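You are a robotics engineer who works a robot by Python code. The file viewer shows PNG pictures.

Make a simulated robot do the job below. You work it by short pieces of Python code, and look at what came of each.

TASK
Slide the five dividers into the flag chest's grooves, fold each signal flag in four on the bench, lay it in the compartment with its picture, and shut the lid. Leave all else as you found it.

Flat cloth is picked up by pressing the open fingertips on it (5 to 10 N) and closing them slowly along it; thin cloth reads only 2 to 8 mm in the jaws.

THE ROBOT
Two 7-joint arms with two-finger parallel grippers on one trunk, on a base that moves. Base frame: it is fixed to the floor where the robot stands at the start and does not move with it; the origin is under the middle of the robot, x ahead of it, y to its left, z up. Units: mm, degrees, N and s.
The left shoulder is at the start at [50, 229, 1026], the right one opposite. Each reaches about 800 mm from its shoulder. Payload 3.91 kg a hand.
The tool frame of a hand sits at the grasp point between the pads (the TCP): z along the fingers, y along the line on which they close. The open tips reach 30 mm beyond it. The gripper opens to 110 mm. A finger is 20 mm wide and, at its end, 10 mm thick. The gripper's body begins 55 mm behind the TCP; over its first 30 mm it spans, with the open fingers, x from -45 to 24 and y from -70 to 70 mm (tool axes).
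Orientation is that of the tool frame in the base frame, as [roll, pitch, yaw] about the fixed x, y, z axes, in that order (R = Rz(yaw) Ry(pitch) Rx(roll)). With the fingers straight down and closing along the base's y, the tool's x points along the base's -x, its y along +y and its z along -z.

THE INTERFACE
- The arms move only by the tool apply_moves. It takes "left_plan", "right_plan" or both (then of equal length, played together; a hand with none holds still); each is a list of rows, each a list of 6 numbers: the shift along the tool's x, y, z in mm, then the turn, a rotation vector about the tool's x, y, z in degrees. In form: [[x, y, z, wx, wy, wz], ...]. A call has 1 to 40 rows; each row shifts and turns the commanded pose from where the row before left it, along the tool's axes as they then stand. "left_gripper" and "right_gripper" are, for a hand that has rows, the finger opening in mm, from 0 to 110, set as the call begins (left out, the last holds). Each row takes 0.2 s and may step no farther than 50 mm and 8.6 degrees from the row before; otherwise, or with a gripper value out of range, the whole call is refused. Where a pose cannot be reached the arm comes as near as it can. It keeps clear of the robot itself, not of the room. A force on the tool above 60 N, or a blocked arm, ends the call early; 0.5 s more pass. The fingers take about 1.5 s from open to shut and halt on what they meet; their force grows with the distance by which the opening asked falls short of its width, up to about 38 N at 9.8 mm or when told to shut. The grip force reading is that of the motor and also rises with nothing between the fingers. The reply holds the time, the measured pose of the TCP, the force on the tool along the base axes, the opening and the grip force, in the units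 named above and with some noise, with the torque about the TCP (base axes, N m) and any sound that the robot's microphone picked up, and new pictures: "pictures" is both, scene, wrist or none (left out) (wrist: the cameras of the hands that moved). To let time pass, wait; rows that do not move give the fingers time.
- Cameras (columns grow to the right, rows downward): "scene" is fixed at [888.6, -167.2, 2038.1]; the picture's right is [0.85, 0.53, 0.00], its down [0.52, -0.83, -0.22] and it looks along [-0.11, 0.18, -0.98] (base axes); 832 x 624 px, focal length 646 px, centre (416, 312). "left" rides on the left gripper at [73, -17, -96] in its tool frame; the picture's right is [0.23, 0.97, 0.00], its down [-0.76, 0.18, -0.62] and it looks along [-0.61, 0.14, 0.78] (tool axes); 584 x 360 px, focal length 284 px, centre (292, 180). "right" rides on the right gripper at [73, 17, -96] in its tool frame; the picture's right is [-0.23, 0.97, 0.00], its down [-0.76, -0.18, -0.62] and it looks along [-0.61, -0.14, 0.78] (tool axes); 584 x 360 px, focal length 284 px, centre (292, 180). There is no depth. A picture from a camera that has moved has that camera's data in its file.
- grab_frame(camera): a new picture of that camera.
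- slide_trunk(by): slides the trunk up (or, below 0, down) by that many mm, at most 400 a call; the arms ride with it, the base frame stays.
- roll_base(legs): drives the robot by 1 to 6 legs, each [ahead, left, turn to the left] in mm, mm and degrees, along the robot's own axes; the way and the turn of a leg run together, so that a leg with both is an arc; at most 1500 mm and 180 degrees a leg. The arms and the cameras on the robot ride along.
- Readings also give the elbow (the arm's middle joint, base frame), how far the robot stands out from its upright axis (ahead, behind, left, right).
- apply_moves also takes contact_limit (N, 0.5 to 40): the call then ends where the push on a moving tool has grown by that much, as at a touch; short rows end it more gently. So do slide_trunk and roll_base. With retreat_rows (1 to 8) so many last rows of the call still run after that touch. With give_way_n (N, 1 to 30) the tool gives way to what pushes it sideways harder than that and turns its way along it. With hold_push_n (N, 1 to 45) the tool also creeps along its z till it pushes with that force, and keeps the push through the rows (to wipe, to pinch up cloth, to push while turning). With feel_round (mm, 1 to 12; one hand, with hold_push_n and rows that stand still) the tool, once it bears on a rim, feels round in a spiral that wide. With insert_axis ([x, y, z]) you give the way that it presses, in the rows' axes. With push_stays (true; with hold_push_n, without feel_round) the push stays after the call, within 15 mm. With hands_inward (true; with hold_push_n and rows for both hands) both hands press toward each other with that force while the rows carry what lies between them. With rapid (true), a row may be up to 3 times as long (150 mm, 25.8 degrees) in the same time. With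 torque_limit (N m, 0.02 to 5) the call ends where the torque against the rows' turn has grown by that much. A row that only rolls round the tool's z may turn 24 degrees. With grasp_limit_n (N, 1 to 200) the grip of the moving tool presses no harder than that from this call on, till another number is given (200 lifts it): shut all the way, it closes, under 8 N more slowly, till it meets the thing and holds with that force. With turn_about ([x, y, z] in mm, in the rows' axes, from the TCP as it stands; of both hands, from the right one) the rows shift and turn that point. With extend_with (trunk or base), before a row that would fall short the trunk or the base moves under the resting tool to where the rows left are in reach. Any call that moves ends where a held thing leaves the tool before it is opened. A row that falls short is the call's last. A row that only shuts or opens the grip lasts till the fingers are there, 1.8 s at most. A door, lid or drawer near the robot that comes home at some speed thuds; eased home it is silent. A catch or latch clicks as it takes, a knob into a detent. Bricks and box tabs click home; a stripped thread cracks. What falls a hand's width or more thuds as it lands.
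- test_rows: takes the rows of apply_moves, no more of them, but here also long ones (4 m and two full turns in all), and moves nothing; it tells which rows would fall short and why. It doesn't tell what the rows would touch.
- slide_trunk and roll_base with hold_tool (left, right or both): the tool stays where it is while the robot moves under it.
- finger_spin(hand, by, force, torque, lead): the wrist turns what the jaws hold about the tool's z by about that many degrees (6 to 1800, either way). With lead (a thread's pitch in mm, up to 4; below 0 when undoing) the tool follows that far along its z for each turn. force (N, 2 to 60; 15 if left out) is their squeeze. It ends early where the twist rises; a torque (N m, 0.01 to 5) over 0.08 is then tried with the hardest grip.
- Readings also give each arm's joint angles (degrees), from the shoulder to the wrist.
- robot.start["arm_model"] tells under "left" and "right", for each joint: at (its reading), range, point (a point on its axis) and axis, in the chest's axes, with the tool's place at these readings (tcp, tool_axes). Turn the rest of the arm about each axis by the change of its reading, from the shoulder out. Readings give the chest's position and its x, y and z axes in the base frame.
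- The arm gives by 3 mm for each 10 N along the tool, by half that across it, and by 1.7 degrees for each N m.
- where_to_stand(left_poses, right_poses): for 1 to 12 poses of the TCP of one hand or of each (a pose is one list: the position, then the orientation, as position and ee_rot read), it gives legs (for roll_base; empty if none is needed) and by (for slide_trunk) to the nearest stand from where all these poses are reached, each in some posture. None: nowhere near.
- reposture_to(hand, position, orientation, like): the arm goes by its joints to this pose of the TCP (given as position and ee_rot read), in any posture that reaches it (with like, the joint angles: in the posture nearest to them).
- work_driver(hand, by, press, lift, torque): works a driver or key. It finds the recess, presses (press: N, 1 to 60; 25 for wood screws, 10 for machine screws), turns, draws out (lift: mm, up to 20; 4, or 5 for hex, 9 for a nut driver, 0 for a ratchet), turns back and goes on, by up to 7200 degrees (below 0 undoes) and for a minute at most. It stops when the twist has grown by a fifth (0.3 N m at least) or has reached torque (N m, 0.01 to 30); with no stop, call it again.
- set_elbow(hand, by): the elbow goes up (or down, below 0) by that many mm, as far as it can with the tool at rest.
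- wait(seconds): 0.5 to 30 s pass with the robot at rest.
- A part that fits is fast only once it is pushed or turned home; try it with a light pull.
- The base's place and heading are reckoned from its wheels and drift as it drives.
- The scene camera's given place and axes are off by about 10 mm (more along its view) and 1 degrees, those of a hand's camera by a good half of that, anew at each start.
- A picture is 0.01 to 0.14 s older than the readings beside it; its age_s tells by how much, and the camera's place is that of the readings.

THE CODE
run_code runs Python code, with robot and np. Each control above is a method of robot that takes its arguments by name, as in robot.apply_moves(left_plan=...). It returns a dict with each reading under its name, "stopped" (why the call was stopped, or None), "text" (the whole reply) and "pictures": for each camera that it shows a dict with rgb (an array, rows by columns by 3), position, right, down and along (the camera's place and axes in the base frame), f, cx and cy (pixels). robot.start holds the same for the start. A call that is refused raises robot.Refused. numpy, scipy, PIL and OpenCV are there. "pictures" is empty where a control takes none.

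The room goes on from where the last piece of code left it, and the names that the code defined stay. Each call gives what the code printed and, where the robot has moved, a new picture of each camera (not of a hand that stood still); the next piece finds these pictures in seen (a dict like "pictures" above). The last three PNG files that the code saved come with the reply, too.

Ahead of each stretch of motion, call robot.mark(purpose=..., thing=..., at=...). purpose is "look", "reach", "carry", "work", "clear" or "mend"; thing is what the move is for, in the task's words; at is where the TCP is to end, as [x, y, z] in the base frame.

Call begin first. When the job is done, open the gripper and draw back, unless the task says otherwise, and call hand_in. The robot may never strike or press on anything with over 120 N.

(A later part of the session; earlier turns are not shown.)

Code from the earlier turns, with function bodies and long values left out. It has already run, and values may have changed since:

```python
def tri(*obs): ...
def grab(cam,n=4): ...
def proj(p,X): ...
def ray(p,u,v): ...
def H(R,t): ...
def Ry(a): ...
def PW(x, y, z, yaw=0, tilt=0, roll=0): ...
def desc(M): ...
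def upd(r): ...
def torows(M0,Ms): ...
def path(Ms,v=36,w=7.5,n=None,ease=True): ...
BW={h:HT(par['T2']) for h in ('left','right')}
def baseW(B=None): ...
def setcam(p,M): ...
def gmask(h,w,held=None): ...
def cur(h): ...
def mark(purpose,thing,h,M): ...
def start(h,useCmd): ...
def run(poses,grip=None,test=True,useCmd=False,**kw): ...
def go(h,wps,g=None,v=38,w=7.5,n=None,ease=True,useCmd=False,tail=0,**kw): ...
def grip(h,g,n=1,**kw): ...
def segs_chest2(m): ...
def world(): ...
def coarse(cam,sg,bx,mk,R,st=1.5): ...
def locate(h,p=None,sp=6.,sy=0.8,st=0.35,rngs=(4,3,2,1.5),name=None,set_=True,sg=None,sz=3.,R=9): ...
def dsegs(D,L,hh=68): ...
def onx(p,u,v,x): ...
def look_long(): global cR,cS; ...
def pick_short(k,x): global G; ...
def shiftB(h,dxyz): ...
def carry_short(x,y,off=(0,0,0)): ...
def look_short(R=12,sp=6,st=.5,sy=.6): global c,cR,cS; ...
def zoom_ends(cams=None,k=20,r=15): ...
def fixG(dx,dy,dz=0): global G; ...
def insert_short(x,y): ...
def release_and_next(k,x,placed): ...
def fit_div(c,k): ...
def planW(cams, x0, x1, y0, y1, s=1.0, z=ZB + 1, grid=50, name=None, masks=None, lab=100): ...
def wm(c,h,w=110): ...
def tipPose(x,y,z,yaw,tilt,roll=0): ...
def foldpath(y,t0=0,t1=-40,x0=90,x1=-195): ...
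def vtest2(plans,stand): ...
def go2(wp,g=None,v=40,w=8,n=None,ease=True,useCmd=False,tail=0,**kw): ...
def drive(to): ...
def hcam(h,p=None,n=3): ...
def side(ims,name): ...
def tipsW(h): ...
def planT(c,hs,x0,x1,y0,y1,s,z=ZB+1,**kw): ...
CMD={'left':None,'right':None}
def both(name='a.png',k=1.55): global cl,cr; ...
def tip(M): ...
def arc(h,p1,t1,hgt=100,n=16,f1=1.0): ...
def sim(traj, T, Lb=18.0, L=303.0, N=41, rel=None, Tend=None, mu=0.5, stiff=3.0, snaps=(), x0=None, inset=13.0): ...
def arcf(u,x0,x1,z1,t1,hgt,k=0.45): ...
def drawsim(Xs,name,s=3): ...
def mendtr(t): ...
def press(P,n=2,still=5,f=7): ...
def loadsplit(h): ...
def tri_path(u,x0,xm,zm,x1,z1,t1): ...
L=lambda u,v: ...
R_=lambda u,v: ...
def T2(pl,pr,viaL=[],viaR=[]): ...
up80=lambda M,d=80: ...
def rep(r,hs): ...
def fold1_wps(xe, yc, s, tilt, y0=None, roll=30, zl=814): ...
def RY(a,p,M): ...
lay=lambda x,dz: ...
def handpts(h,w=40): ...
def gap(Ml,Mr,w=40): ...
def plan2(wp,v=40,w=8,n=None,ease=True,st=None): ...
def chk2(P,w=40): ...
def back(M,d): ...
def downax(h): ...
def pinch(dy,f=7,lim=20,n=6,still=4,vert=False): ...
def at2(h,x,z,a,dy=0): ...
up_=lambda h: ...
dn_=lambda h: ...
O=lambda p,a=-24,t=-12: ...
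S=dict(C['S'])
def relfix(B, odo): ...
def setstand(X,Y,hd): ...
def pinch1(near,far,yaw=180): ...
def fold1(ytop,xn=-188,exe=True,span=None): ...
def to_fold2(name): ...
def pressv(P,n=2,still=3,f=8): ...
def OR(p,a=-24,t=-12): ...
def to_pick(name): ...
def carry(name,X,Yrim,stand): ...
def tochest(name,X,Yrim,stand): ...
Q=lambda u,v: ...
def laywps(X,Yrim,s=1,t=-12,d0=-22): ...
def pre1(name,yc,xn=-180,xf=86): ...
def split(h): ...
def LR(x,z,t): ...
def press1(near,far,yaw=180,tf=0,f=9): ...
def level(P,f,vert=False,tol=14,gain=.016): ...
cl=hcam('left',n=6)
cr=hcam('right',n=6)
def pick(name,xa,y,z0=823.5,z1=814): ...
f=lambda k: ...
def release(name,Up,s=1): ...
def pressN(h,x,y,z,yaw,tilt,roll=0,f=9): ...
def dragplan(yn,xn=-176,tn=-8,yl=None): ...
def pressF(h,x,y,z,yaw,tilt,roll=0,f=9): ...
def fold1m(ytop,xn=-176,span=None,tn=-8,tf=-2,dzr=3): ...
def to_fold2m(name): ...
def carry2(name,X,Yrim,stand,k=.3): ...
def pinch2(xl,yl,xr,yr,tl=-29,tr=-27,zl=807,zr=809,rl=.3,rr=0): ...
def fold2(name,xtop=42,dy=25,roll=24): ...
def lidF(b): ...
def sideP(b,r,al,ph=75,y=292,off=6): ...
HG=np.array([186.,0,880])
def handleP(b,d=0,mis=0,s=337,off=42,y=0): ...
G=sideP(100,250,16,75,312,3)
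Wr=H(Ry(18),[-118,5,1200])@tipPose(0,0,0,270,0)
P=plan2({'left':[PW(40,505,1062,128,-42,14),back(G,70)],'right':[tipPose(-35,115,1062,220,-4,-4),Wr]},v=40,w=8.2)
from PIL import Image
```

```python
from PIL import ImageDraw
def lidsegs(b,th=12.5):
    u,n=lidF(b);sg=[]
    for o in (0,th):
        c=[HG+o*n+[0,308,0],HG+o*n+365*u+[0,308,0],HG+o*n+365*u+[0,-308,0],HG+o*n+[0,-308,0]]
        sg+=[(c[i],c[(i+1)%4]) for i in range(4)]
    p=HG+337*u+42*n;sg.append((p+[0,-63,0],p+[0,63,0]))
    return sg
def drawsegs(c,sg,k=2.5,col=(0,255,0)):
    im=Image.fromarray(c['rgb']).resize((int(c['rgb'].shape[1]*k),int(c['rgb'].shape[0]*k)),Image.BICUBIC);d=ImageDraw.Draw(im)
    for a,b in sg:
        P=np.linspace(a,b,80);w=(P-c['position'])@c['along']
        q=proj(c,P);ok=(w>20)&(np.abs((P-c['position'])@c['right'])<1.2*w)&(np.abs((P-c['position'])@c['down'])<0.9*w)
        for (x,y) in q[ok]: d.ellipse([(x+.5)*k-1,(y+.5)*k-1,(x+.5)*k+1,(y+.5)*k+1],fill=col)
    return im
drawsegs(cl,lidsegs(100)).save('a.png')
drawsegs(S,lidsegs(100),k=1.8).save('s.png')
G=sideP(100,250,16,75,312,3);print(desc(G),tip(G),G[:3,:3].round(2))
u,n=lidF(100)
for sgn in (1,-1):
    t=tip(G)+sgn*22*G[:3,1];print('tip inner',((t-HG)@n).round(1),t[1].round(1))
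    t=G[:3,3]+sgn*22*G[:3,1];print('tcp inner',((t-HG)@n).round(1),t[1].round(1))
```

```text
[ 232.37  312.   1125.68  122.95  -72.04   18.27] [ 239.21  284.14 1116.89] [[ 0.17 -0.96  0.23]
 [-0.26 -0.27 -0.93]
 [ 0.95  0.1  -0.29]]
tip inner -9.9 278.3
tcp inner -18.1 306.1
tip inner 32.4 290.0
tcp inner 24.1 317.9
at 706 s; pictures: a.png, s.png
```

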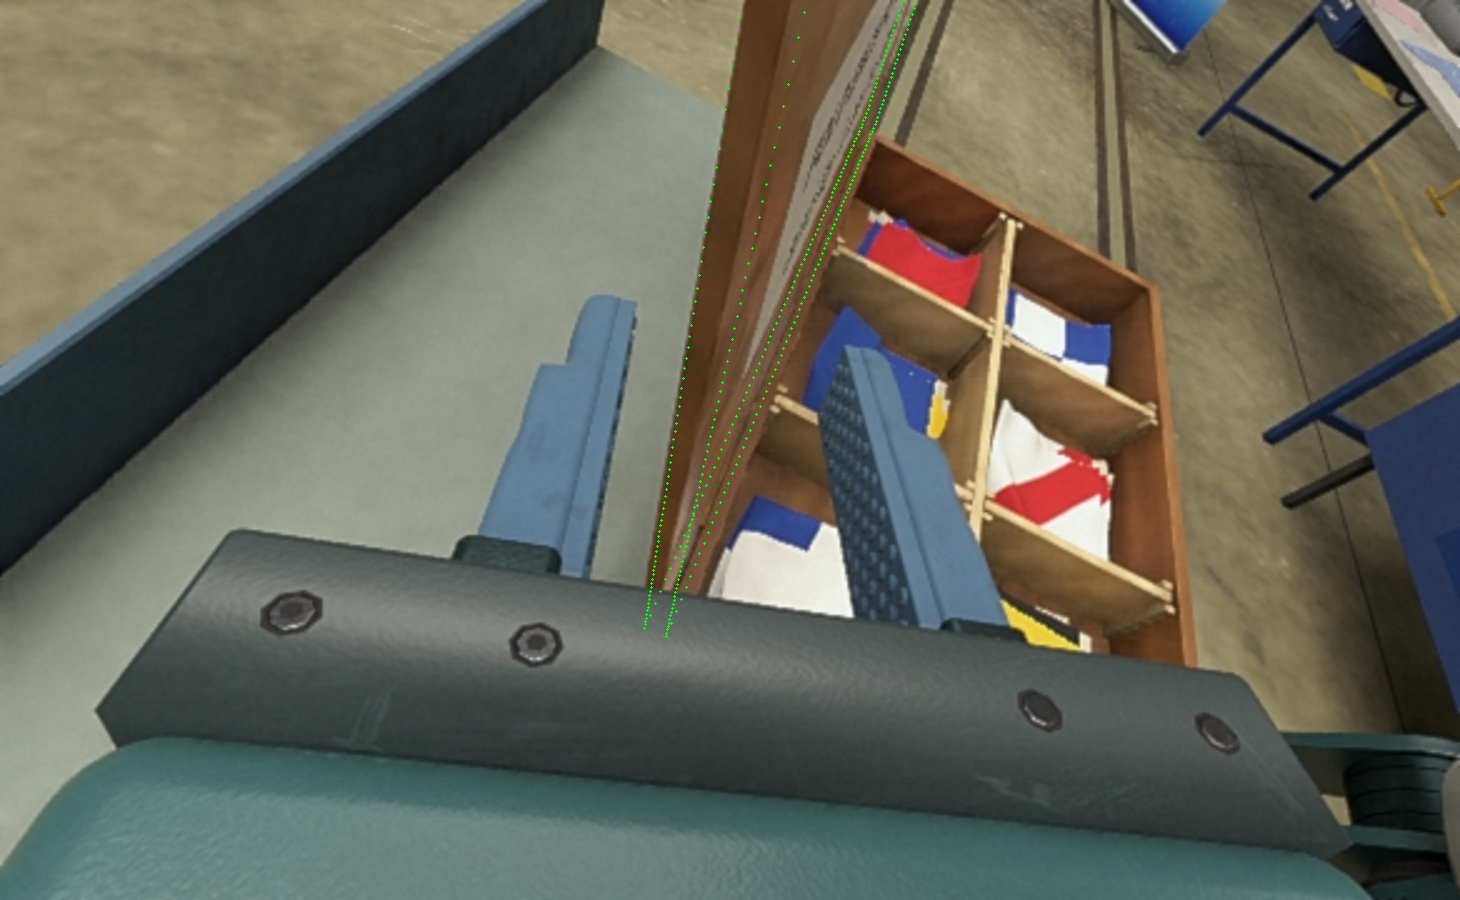

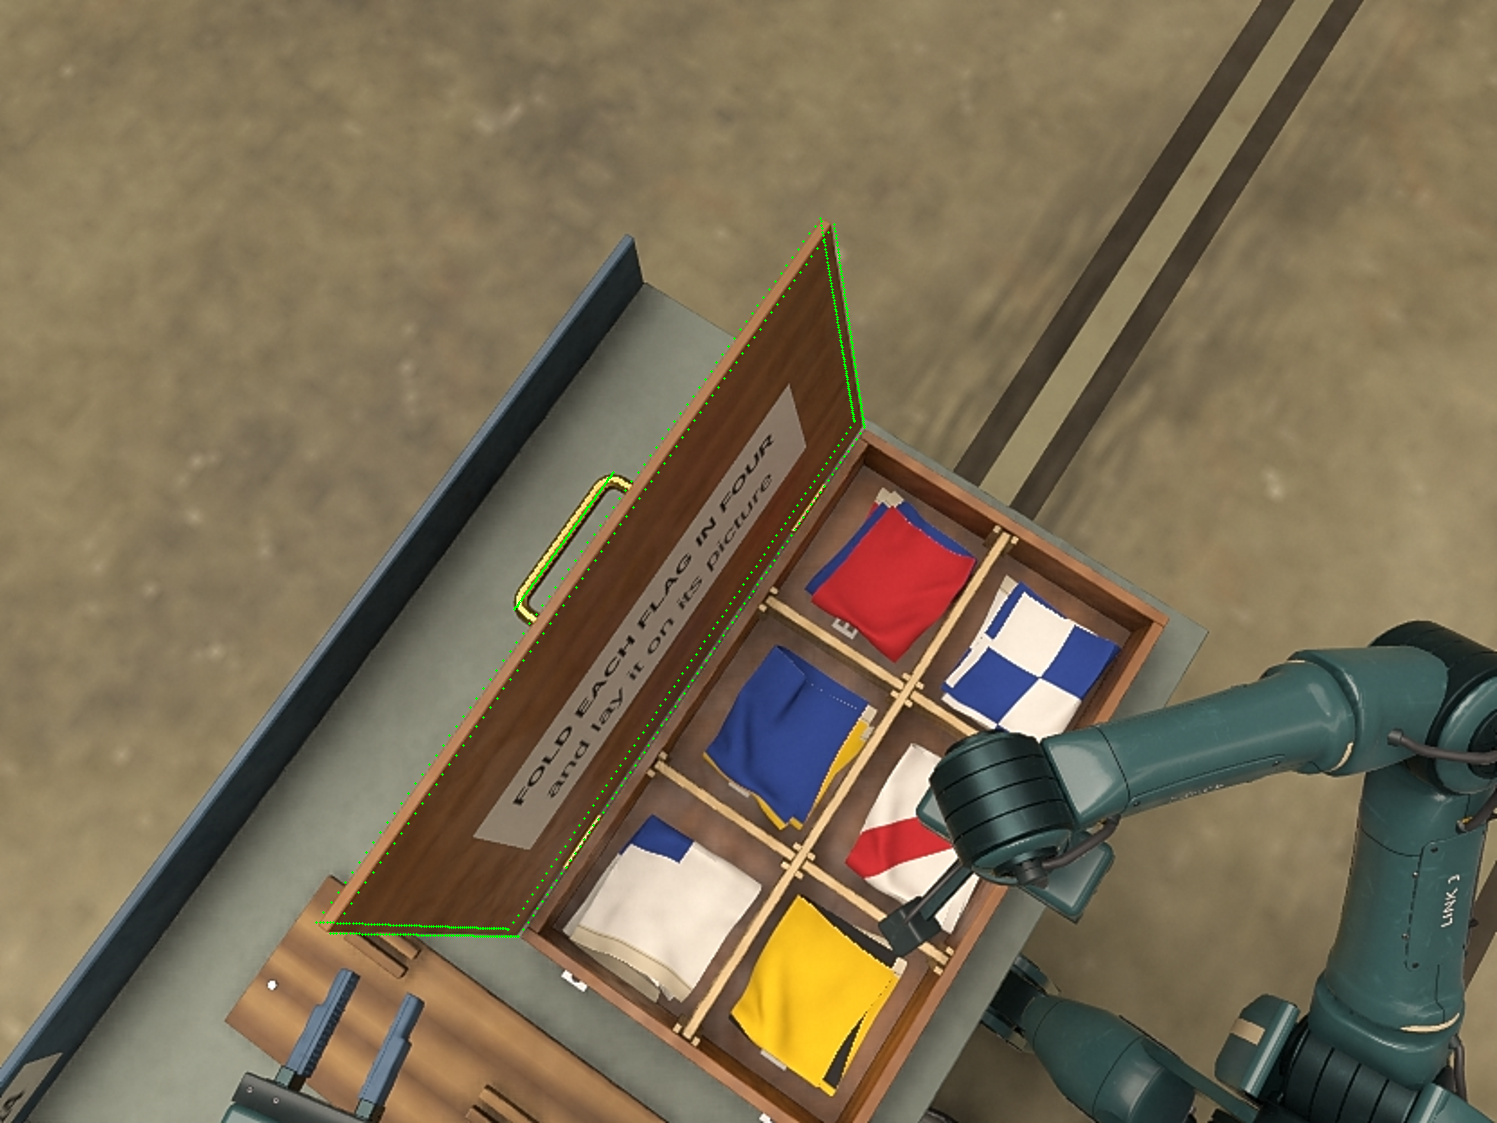

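```python
G=sideP(100,250,16,75,312,1.5)
mark('reach','the lid','left',G)
r=go('left',[G],v=22,contact_limit=8)
print(r['stopped'])
if r['stopped'] is None:
    r=grip('left',0,1,grasp_limit_n=14)
print(r['text'])
both('a.png')
```

```text
left [ 231.45  312.53 1126.16  122.55  -72.2    17.89] tip [ 238.3  284.7 1117.4] F [ 0.5  0.4 -0.4] w 43.5 g 0.1 q [87, 15, -67, 30, -42, 68, -68] elb [-108.  532. 1144.]
t 708.7 chest z 1145.6 stopped: None []
None
left [ 232.16  313.34 1126.17  123.89  -72.31   19.43] tip [ 238.9  285.4 1117.6] F [8.1 2.2 1.6] w 17.7 g 10.4 q [88, 14, -67, 29, -42, 69, -68] elb [-107.  530. 1144.]
t 711.2 chest z 1145.4 stopped: None []
t: 711.2
left_position: [756.3, -256.9, 1125.1]
left_ee_rot: [159.3, -72.9, 110.3]
left_wrist_force: [-8.4, -0.1, 1.6]
left_mean force: [-2.78, 0.23, 0.0]
left_wrist_torque: [0.04, -0.09, -0.26]
left_gripper_width: 17.7
left_gripper_force: 10.4
left_joint angles: [87.5, 14.3, -66.6, 28.8, -42.1, 69.1, -67.9]
left_elbow: [1028.9, -553.0, 1140.1]
right_position: [1155.9, -53.3, 1229.4]
right_ee_rot: [-162.2, 0.7, -104.7]
right_wrist_force: [0.3, -0.3, 0.1]
right_mean force: [0.3, -0.32, 0.15]
right_wrist_torque: [0.02, 0.05, 0.0]
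right_gripper_width: 40.1
right_gripper_force: 0.2
right_joint angles: [142.6, 43.8, -112.2, 94.5, -38.2, 115.1, -36.2]
right_elbow: [1348.0, 108.9, 1328.9]
left joints allow a turn about the tool's z of: [100.0, -250.0]
trunk travel left (down, up): [-365.0, 138.0]
robot x, y, heading: [1440.3, -350.4, 166.5]
stands out: [740.0, 300.0, 350.0, 500.0]
chest position: [1440.4, -355.7, 1145.4]
chest axes: [[-0.9724, 0.2335, -0.0009], [-0.2335, -0.9724, -0.0002], [-0.0009, 0.0, 1.0]]
at 711 s; pictures: scene, left, a.png
```

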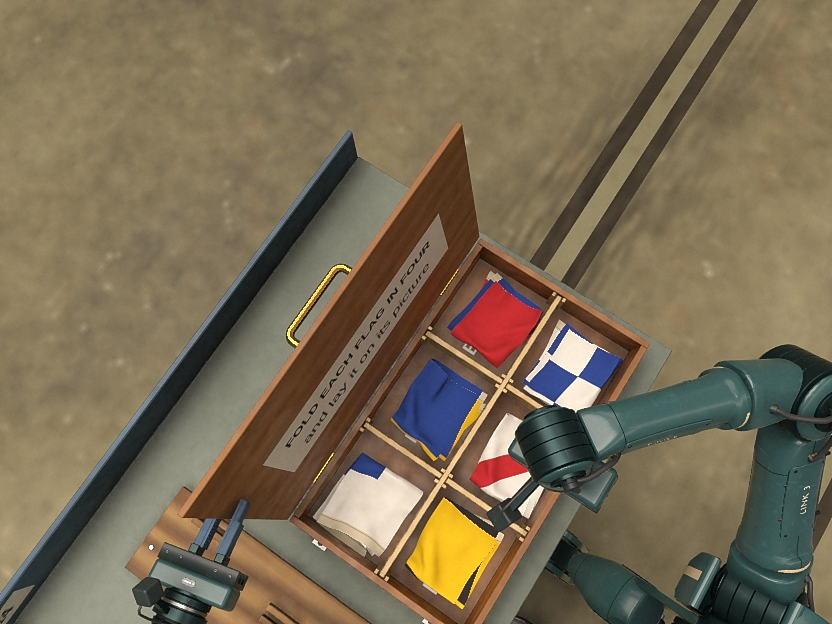

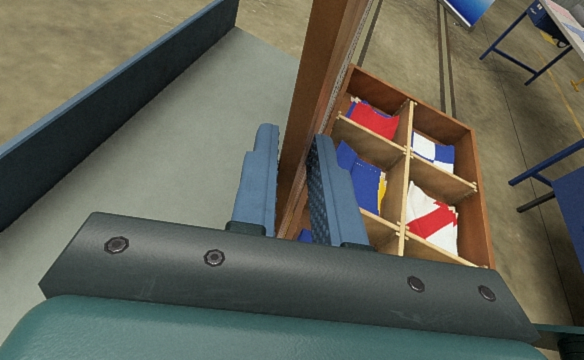

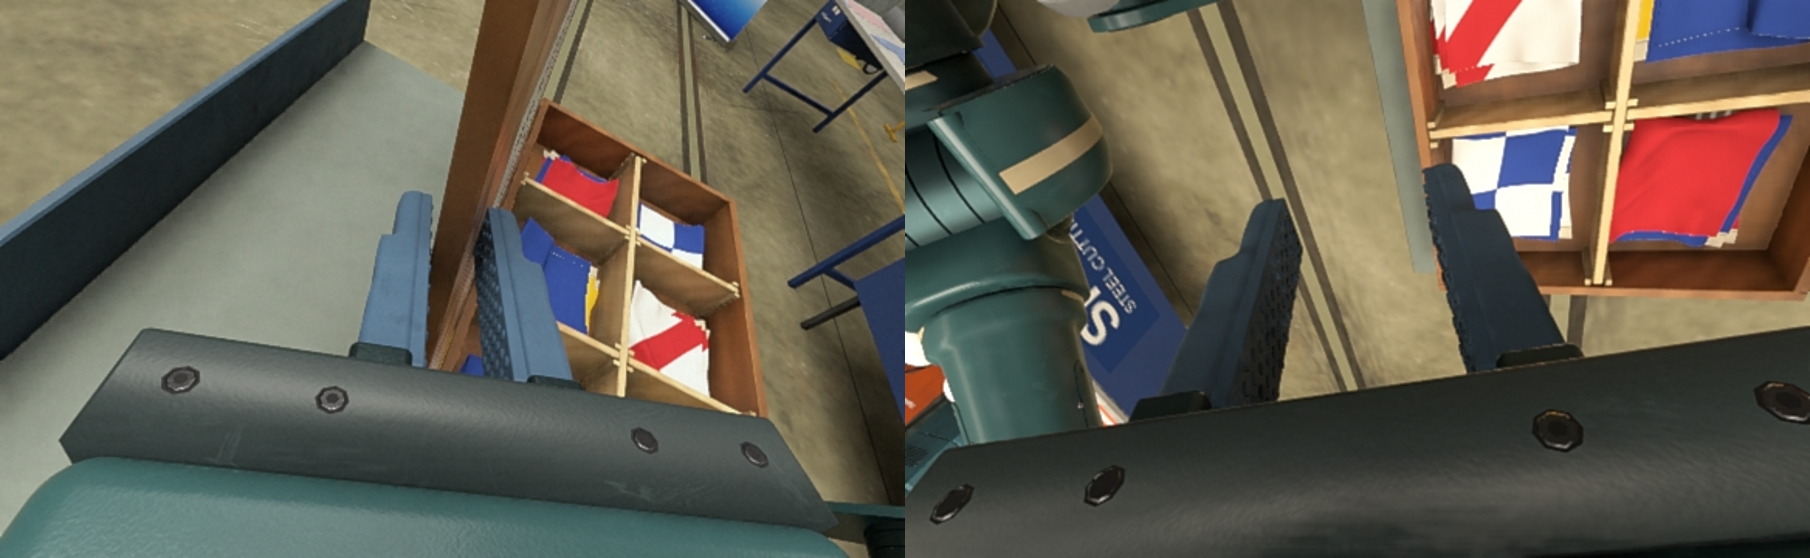

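```python
def lidArc(b): 
    k=max(0,(b-84)/16);return sideP(b,250,16*k,75,312,6-4.5*k)
W=[lidArc(b) for b in np.arange(98,77,-2)]
mark('work','the lid','left',lidArc(45))
r=go('left',W,v=14,w=4,useCmd=True,tail=2,contact_limit=22)
print(r['text'])
both('a.png')
```

```text
left [ 143.17  315.07 1124.72   51.23  -70.57  -40.29] tip [ 144.8  286.1 1117.1] F [ 8.8  3.7 -1.4] w 8.8 g 18.9 q [80, 30, -63, 62, -41, 66, -80] elb [-140.  610. 1109.]
t 715.5 chest z 1145.3 stopped: None []
t: 715.5
left_position: [841.9, -281.3, 1123.6]
left_ee_rot: [-138.3, -71.1, 35.1]
left_wrist_force: [-9.4, -1.3, -1.4]
left_mean force: [-9.67, -1.2, -1.26]
left_wrist_torque: [0.06, 0.07, -0.41]
left_gripper_width: 8.8
left_gripper_force: 18.9
left_joint angles: [79.6, 30.0, -63.4, 61.7, -41.0, 66.4, -80.5]
left_elbow: [1040.0, -638.0, 1103.8]
right_position: [1155.4, -53.7, 1229.7]
right_ee_rot: [-162.2, 0.7, -104.7]
right_wrist_force: [0.1, 0.0, 0.1]
right_mean force: [0.28, -0.14, -0.13]
right_wrist_torque: [-0.02, 0.03, -0.01]
right_gripper_width: 40.1
right_gripper_force: 0.0
right_joint angles: [142.6, 43.7, -112.2, 94.4, -38.1, 115.2, -36.1]
right_elbow: [1346.9, 109.0, 1329.1]
left joints allow a turn about the tool's z of: [100.0, -290.0]
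trunk travel left (down, up): [-365.0, 138.0]
robot x, y, heading: [1440.4, -350.4, 166.5]
stands out: [660.0, 300.0, 440.0, 500.0]
chest position: [1440.1, -355.8, 1145.3]
chest axes: [[-0.9724, 0.2335, -0.0013], [-0.2335, -0.9724, -0.0005], [-0.0013, -0.0002, 1.0]]
at 715 s; pictures: scene, left, a.png
```

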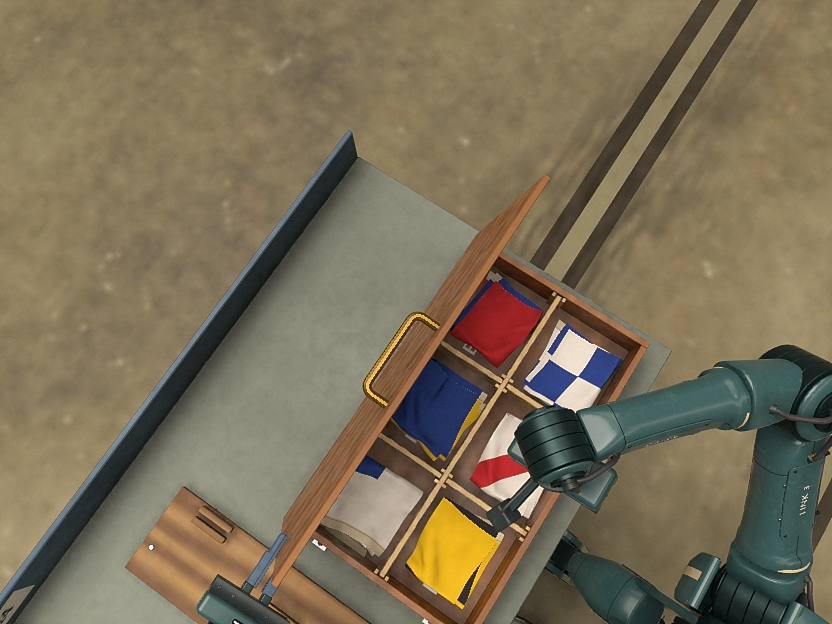

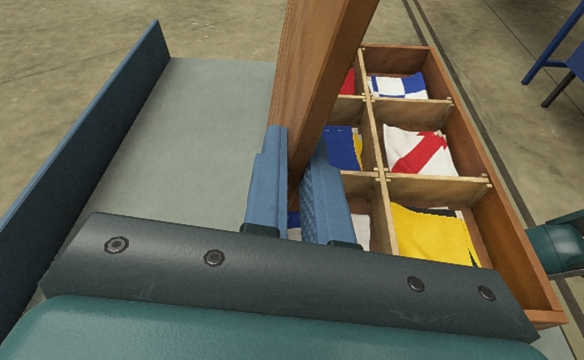

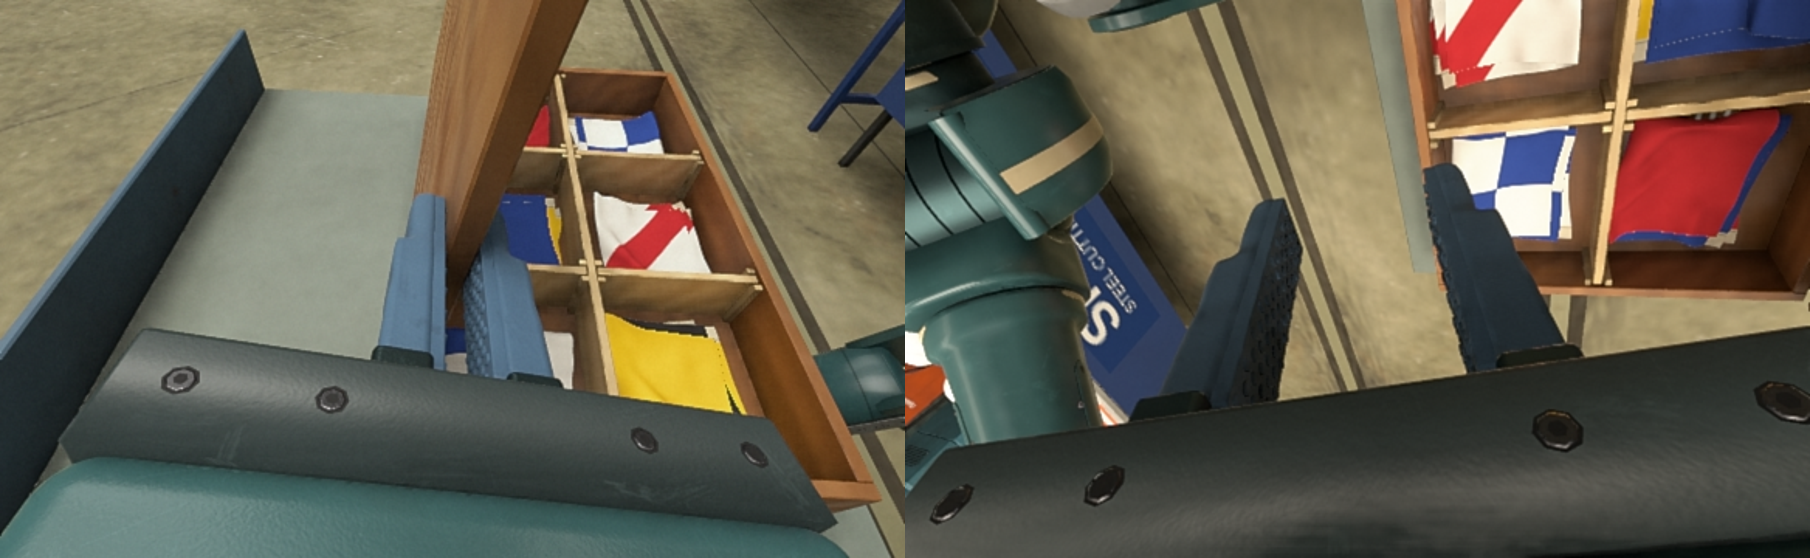

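```python
W=[lidArc(b) for b in np.arange(75,44,-3)]
r=go('left',W,v=20,w=5,useCmd=True,tail=2)
print(r['text'])
u,n=lidF(45);F=BW['left'][:3,:3]@np.array(r['left_mean force']);print('F u,n,y',F@u,F@n,F[1])
both('a.png')
```

```text
left [  18.37  314.45 1058.76   21.51  -42.47  -74.7 ] tip [  24.   285.6 1052.9] F [11.1  3.7 -5. ] w 9.2 g 19.1 q [56, 51, -56, 107, -51, 39, -103] elb [-235.  699. 1045.]
t 717.7 chest z 1145.4 stopped: None []
t: 717.7
left_position: [962.9, -311.8, 1057.6]
left_ee_rot: [-104.4, -42.7, 6.1]
left_wrist_force: [-11.7, -0.7, -5.0]
left_mean force: [-11.14, -1.04, -4.74]
left_wrist_torque: [-0.31, 0.31, -0.37]
left_gripper_width: 9.2
left_gripper_force: 19.1
left_joint angles: [56.5, 50.8, -56.4, 106.6, -51.3, 39.1, -103.0]
left_elbow: [1110.0, -747.9, 1038.8]
right_position: [1154.8, -53.5, 1229.4]
right_ee_rot: [-162.2, 0.7, -104.7]
right_wrist_force: [0.7, -0.1, 0.0]
right_mean force: [0.27, -0.2, -0.04]
right_wrist_torque: [0.0, 0.1, 0.0]
right_gripper_width: 40.1
right_gripper_force: 0.1
right_joint angles: [142.6, 43.7, -112.2, 94.4, -38.1, 115.2, -36.1]
right_elbow: [1346.9, 109.0, 1329.1]
left joints allow a turn about the tool's z of: [80.0, -350.0]
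trunk travel left (down, up): [-365.0, 138.0]
robot x, y, heading: [1440.3, -350.4, 166.5]
stands out: [520.0, 300.0, 530.0, 500.0]
chest position: [1439.9, -355.8, 1145.4]
chest axes: [[-0.9724, 0.2335, -0.0017], [-0.2335, -0.9724, -0.0004], [-0.0017, 0.0, 1.0]]
F u,n,y -10.747348317184533 4.1055935565125505 3.9099112135486354
at 718 s; pictures: scene, left, a.png
```

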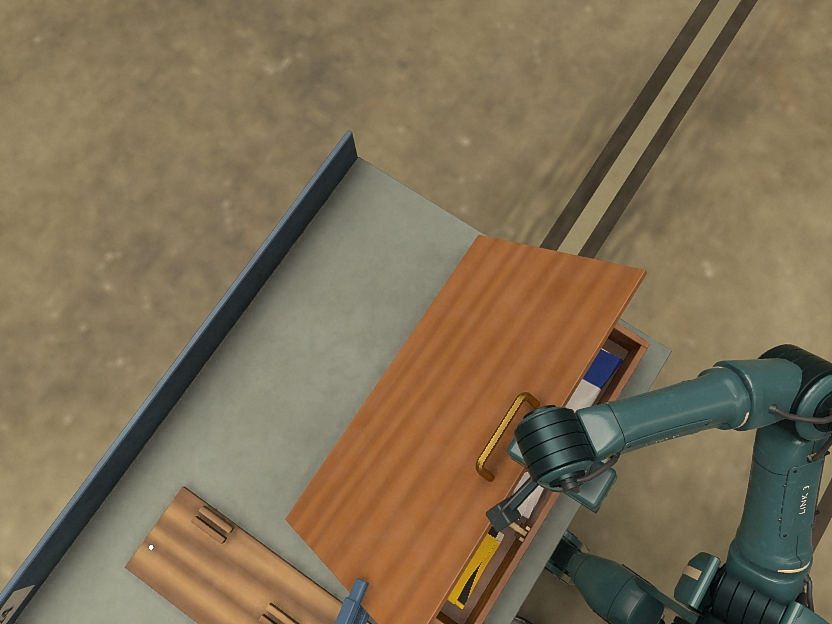

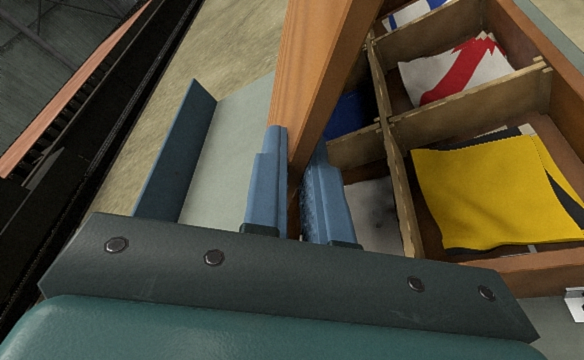

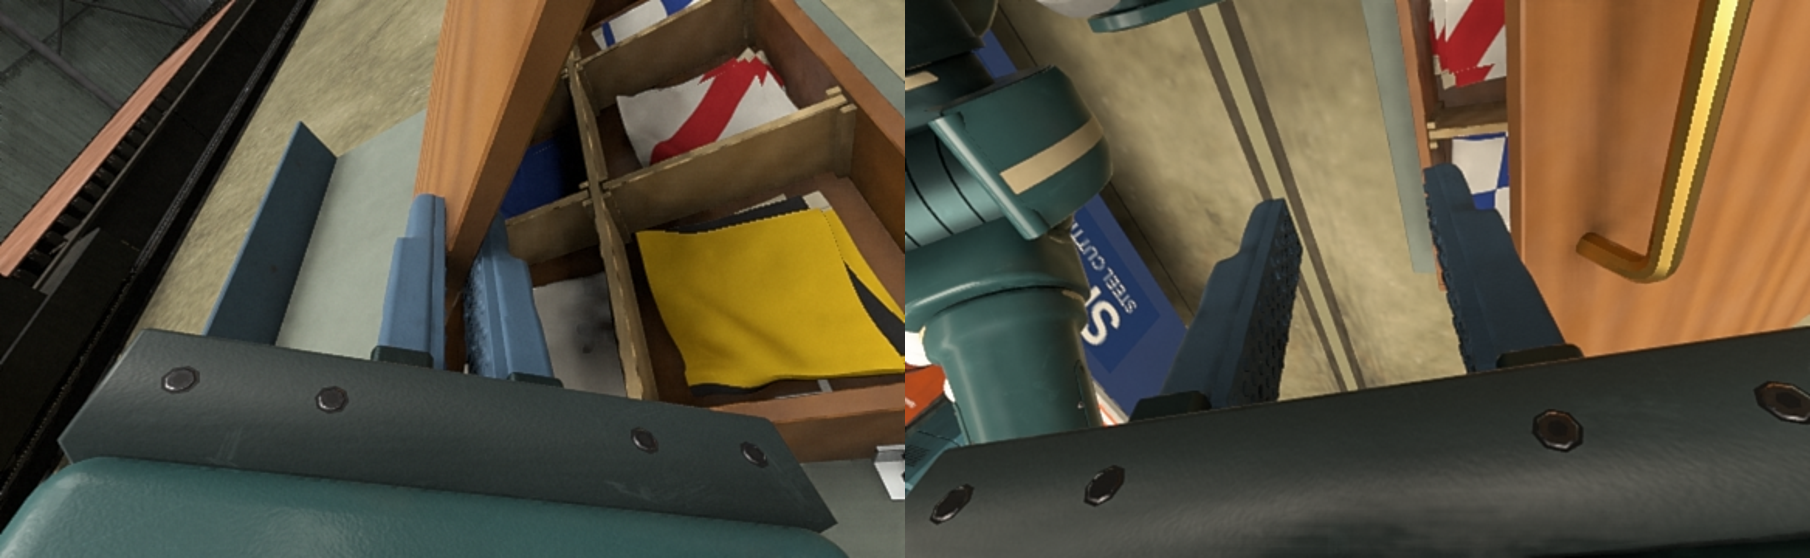

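```python
S['rgb']=grab('scene',3)['rgb']
a=drawsegs(cr,lidsegs(45),k=2.5);a.save('a.png')
b=drawsegs(S,lidsegs(45),k=4).crop((400*4,220*4,700*4,540*4));b.save('s.png')
X,e=tri((S,525,397),(cr,488.4,172.5));print(X,e)
u,n=lidF(45);print((X-HG)@u,(X-HG)@n)
```

```text
[ -20.97  -54.75 1149.75] [0.2, 0.2]
337.0891389352484 44.393075671948075
at 718 s; pictures: a.png, s.png
```

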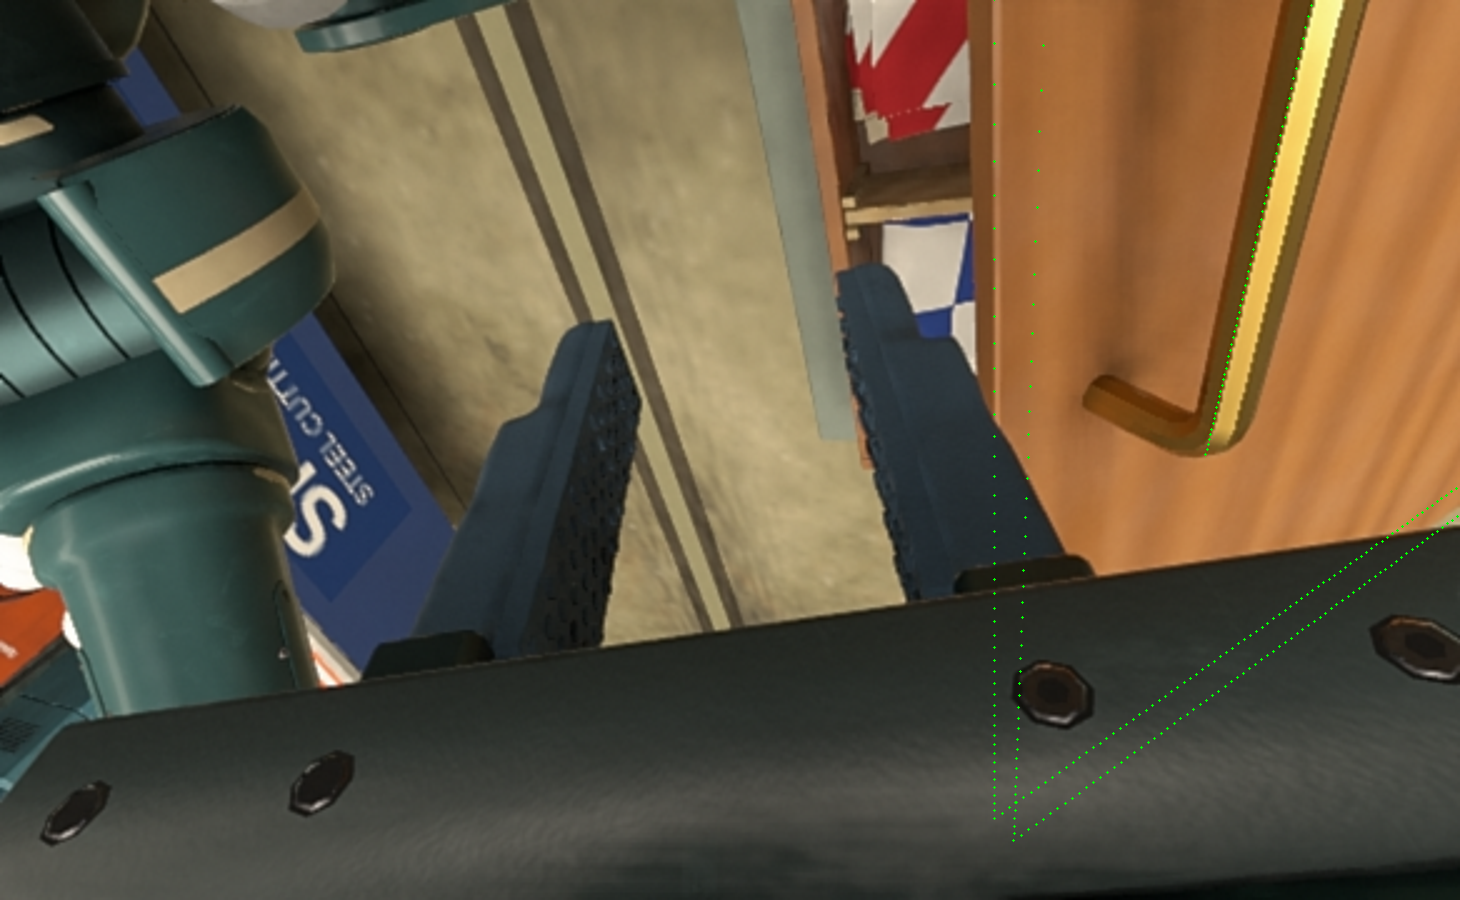

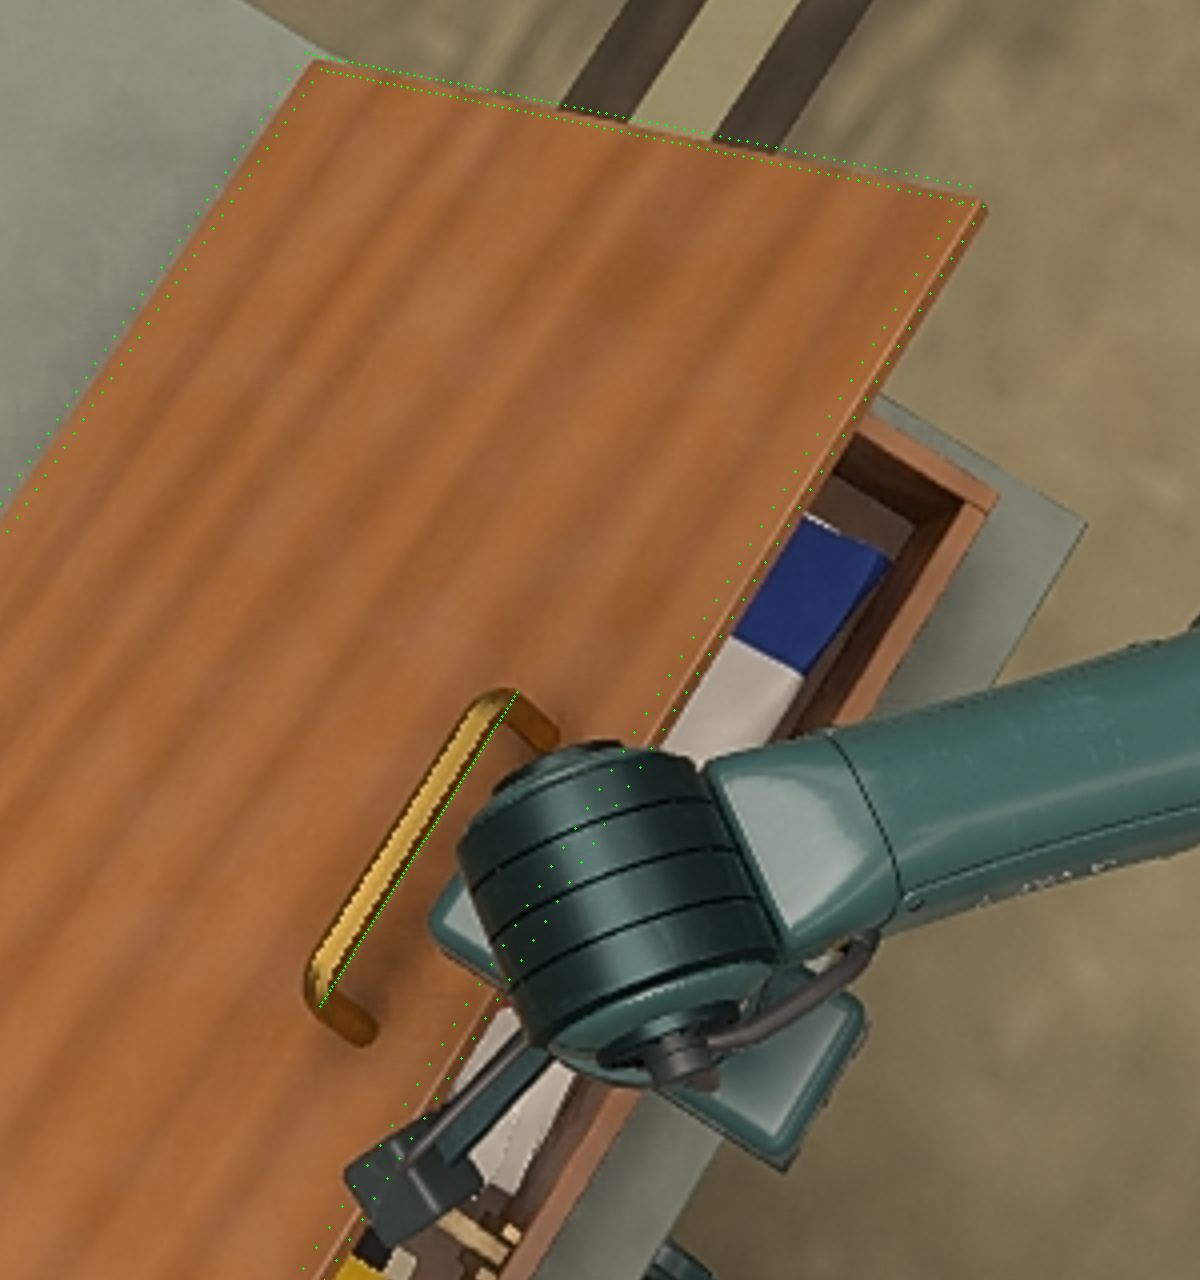

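```python
obs=[(cr,1325/2.5-.5,0),(cr,1231/2.5-.5,400/2.5-.5),(S,400+480/4-.5,220+722/4-.5),(S,400+322/4-.5,220+965/4-.5)]
A=[];bb=[]
for c,uu,vv in obs:
    o,d=ray(c,uu,vv);nn=np.array([d[2],-d[0]]);nn/=np.linalg.norm(nn);A.append(nn);bb.append(nn@o[[0,2]]);print(o.round(),np.degrees(np.arctan2(d[0],-d[2])).round(1))
A=np.array(A);bb=np.array(bb);xz=np.linalg.lstsq(A,bb,rcond=None)[0];print(xz,A@xz-bb)
BAR=np.array([xz[0],0,xz[1]])
HG2=np.array([184.,0,878.])
print(np.linalg.norm(BAR-HG2),np.degrees(np.arctan2(BAR[2]-HG2[2],HG2[0]-BAR[0])))
def barP(db,tilt,d,y=0):
    p=HG2+Ry(db)@(BAR-HG2)+[0,y,0]
    return H(Ry(tilt),p)@tipPose(0,0,d,270,0)
print(desc(barP(0,30,-14)),tip(barP(0,30,-14)),tip(barP(-45,0,0)))
Wp=[barP(0,26,55),barP(0,30,25),barP(0,30,-14)]+[barP(-k,30*(1-k/45),-14) for k in range(5,50,5)]
Ms=path([start('right',False)]+Wp,30,7)
print(robot.test_rows(right_plan=torows(start('right',False),Ms))['text'])
for M in Ms[:9]:
    u,n=lidF(45);t=tip(M);print(desc(M),((t-HG)@u).round(),((t-HG)@n).round())
```

```text
[ -66.   70. 1307.] 15.8
[ -66.   70. 1307.] 16.0
[  51.   89. 2035.] -4.4
[  51.   89. 2035.] -4.3
[ -17.31 1136.82] [-0.33  0.32 -0.69  0.69]
327.8953173807643 52.124628770698486
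[  -9.31    0.   1150.68  -90.     -0.    -30.  ] [ -24.31    0.   1124.7 ] [-141.36    0.    918.67]
right hand would fall short: row 5 (row 5: joint 3, 6 at its end (1 is at the shoulder); short by 7.0 mm and 1.0 degrees; another posture of the arm reaches the last pose; with extend_with the robot looks for a place from which the rows are in reach)
[ -90.32    4.71 1227.94  -90.17    0.15  -18.17] 428.0 24.0
[ -63.87    3.68 1227.53  -90.13    0.12  -18.66] 409.0 42.0
[ -34.51    2.48 1226.37  -90.09    0.08  -19.62] 388.0 62.0
[  -5.26    1.2  1223.67  -90.04    0.04  -21.32] 366.0 80.0
[  19.88    0.   1213.96  -90.      0.    -25.73] 344.0 90.0
[  11.14    0.   1186.76  -90.      0.    -29.95] 333.0 64.0
[  -2.11    0.   1160.55  -90.     -0.    -30.  ] 324.0 36.0
[ -22.48    0.   1139.72  -90.     -0.    -28.35] 322.0 7.0
[ -44.85    0.   1120.68  -90.     -0.    -24.64] 323.0 -21.0
at 718 s; pictures: scene
```

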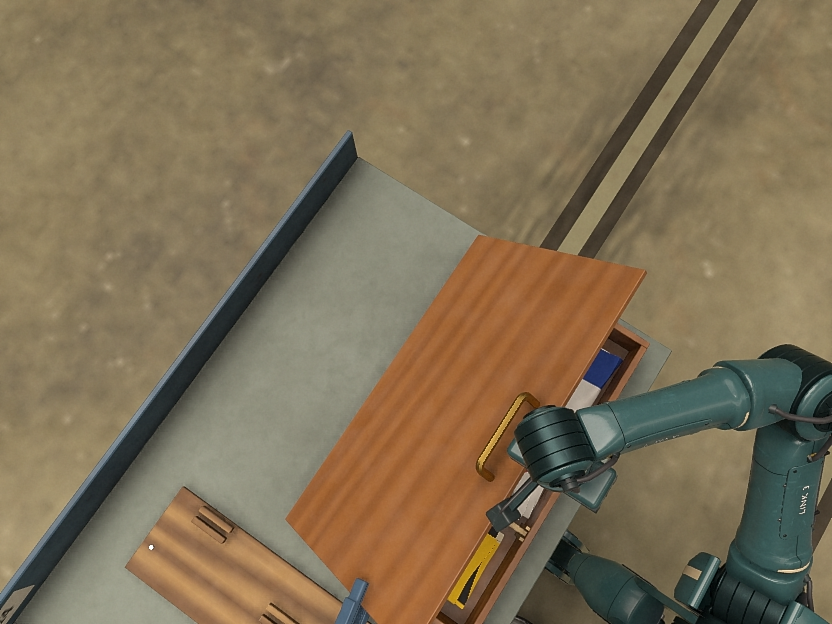

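```python
crA=dict(cr)
BAR=np.array([-20.,0,1146.])
Lw=[sideP(b,250-1.5*(45-b)/18,0,75,312,6) for b in np.arange(42,26,-3)]
Rw=[barP(-18,18,48)]
n_=9
Pl=path([start('left',True)]+Lw,20,5,n_);Pr=path([start('right',False)]+Rw,30,7,n_)
print(robot.test_rows(left_plan=torows(start('left',True),Pl),right_plan=torows(start('right',False),Pr))['text'])
Wp=[barP(-18,18,-14)]+[barP(-18-k,18*(1-k/27),-14) for k in range(3,30,3)]
Ms=Pr+path([Pr[-1]]+Wp,20,7)
print(robot.test_rows(right_plan=torows(start('right',False),Ms))['text'])
CMD['right']=None
mark('work','the lid','left',Lw[-1])
r=run({'left':Pl+[Pl[-1]]*2,'right':Pr+[Pr[-1]]*2},{'right':38},useCmd=True)
u,n=lidF(27);F=BW['left'][:3,:3]@np.array(r['left_mean force']);print('F u,n,y',F@u,F@n,F[1])
both('a.png')
drawsegs(cr,lidsegs(27),k=2.5).save('b.png')
```

```text
every row is in reach
every row is in reach
left [-28.18 315.11 996.78  17.43 -25.21 -81.85] tip [-21.  286.2 992.9] F [ 9.7  3.8 -2.4] w 9.2 g 19.6 q [38, 54, -51, 115, -52, 30, -131] elb [-287.  709. 1004.]
right [ -71.2     0.42 1144.34  -89.69   -0.13  -17.88] tip [ -80.4    0.4 1115.8] F [-0.6  0.2  0.3] w 37.1 g 0.0 q [134, 46, -116, 98, -47, 106, -41] elb [-229. -207. 1294.]
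t 720.6 chest z 1144.6 stopped: None []
F u,n,y -9.570447433763881 2.636561683833215 3.9294755890455497
at 721 s; pictures: scene, right, left, a.png, b.png
```

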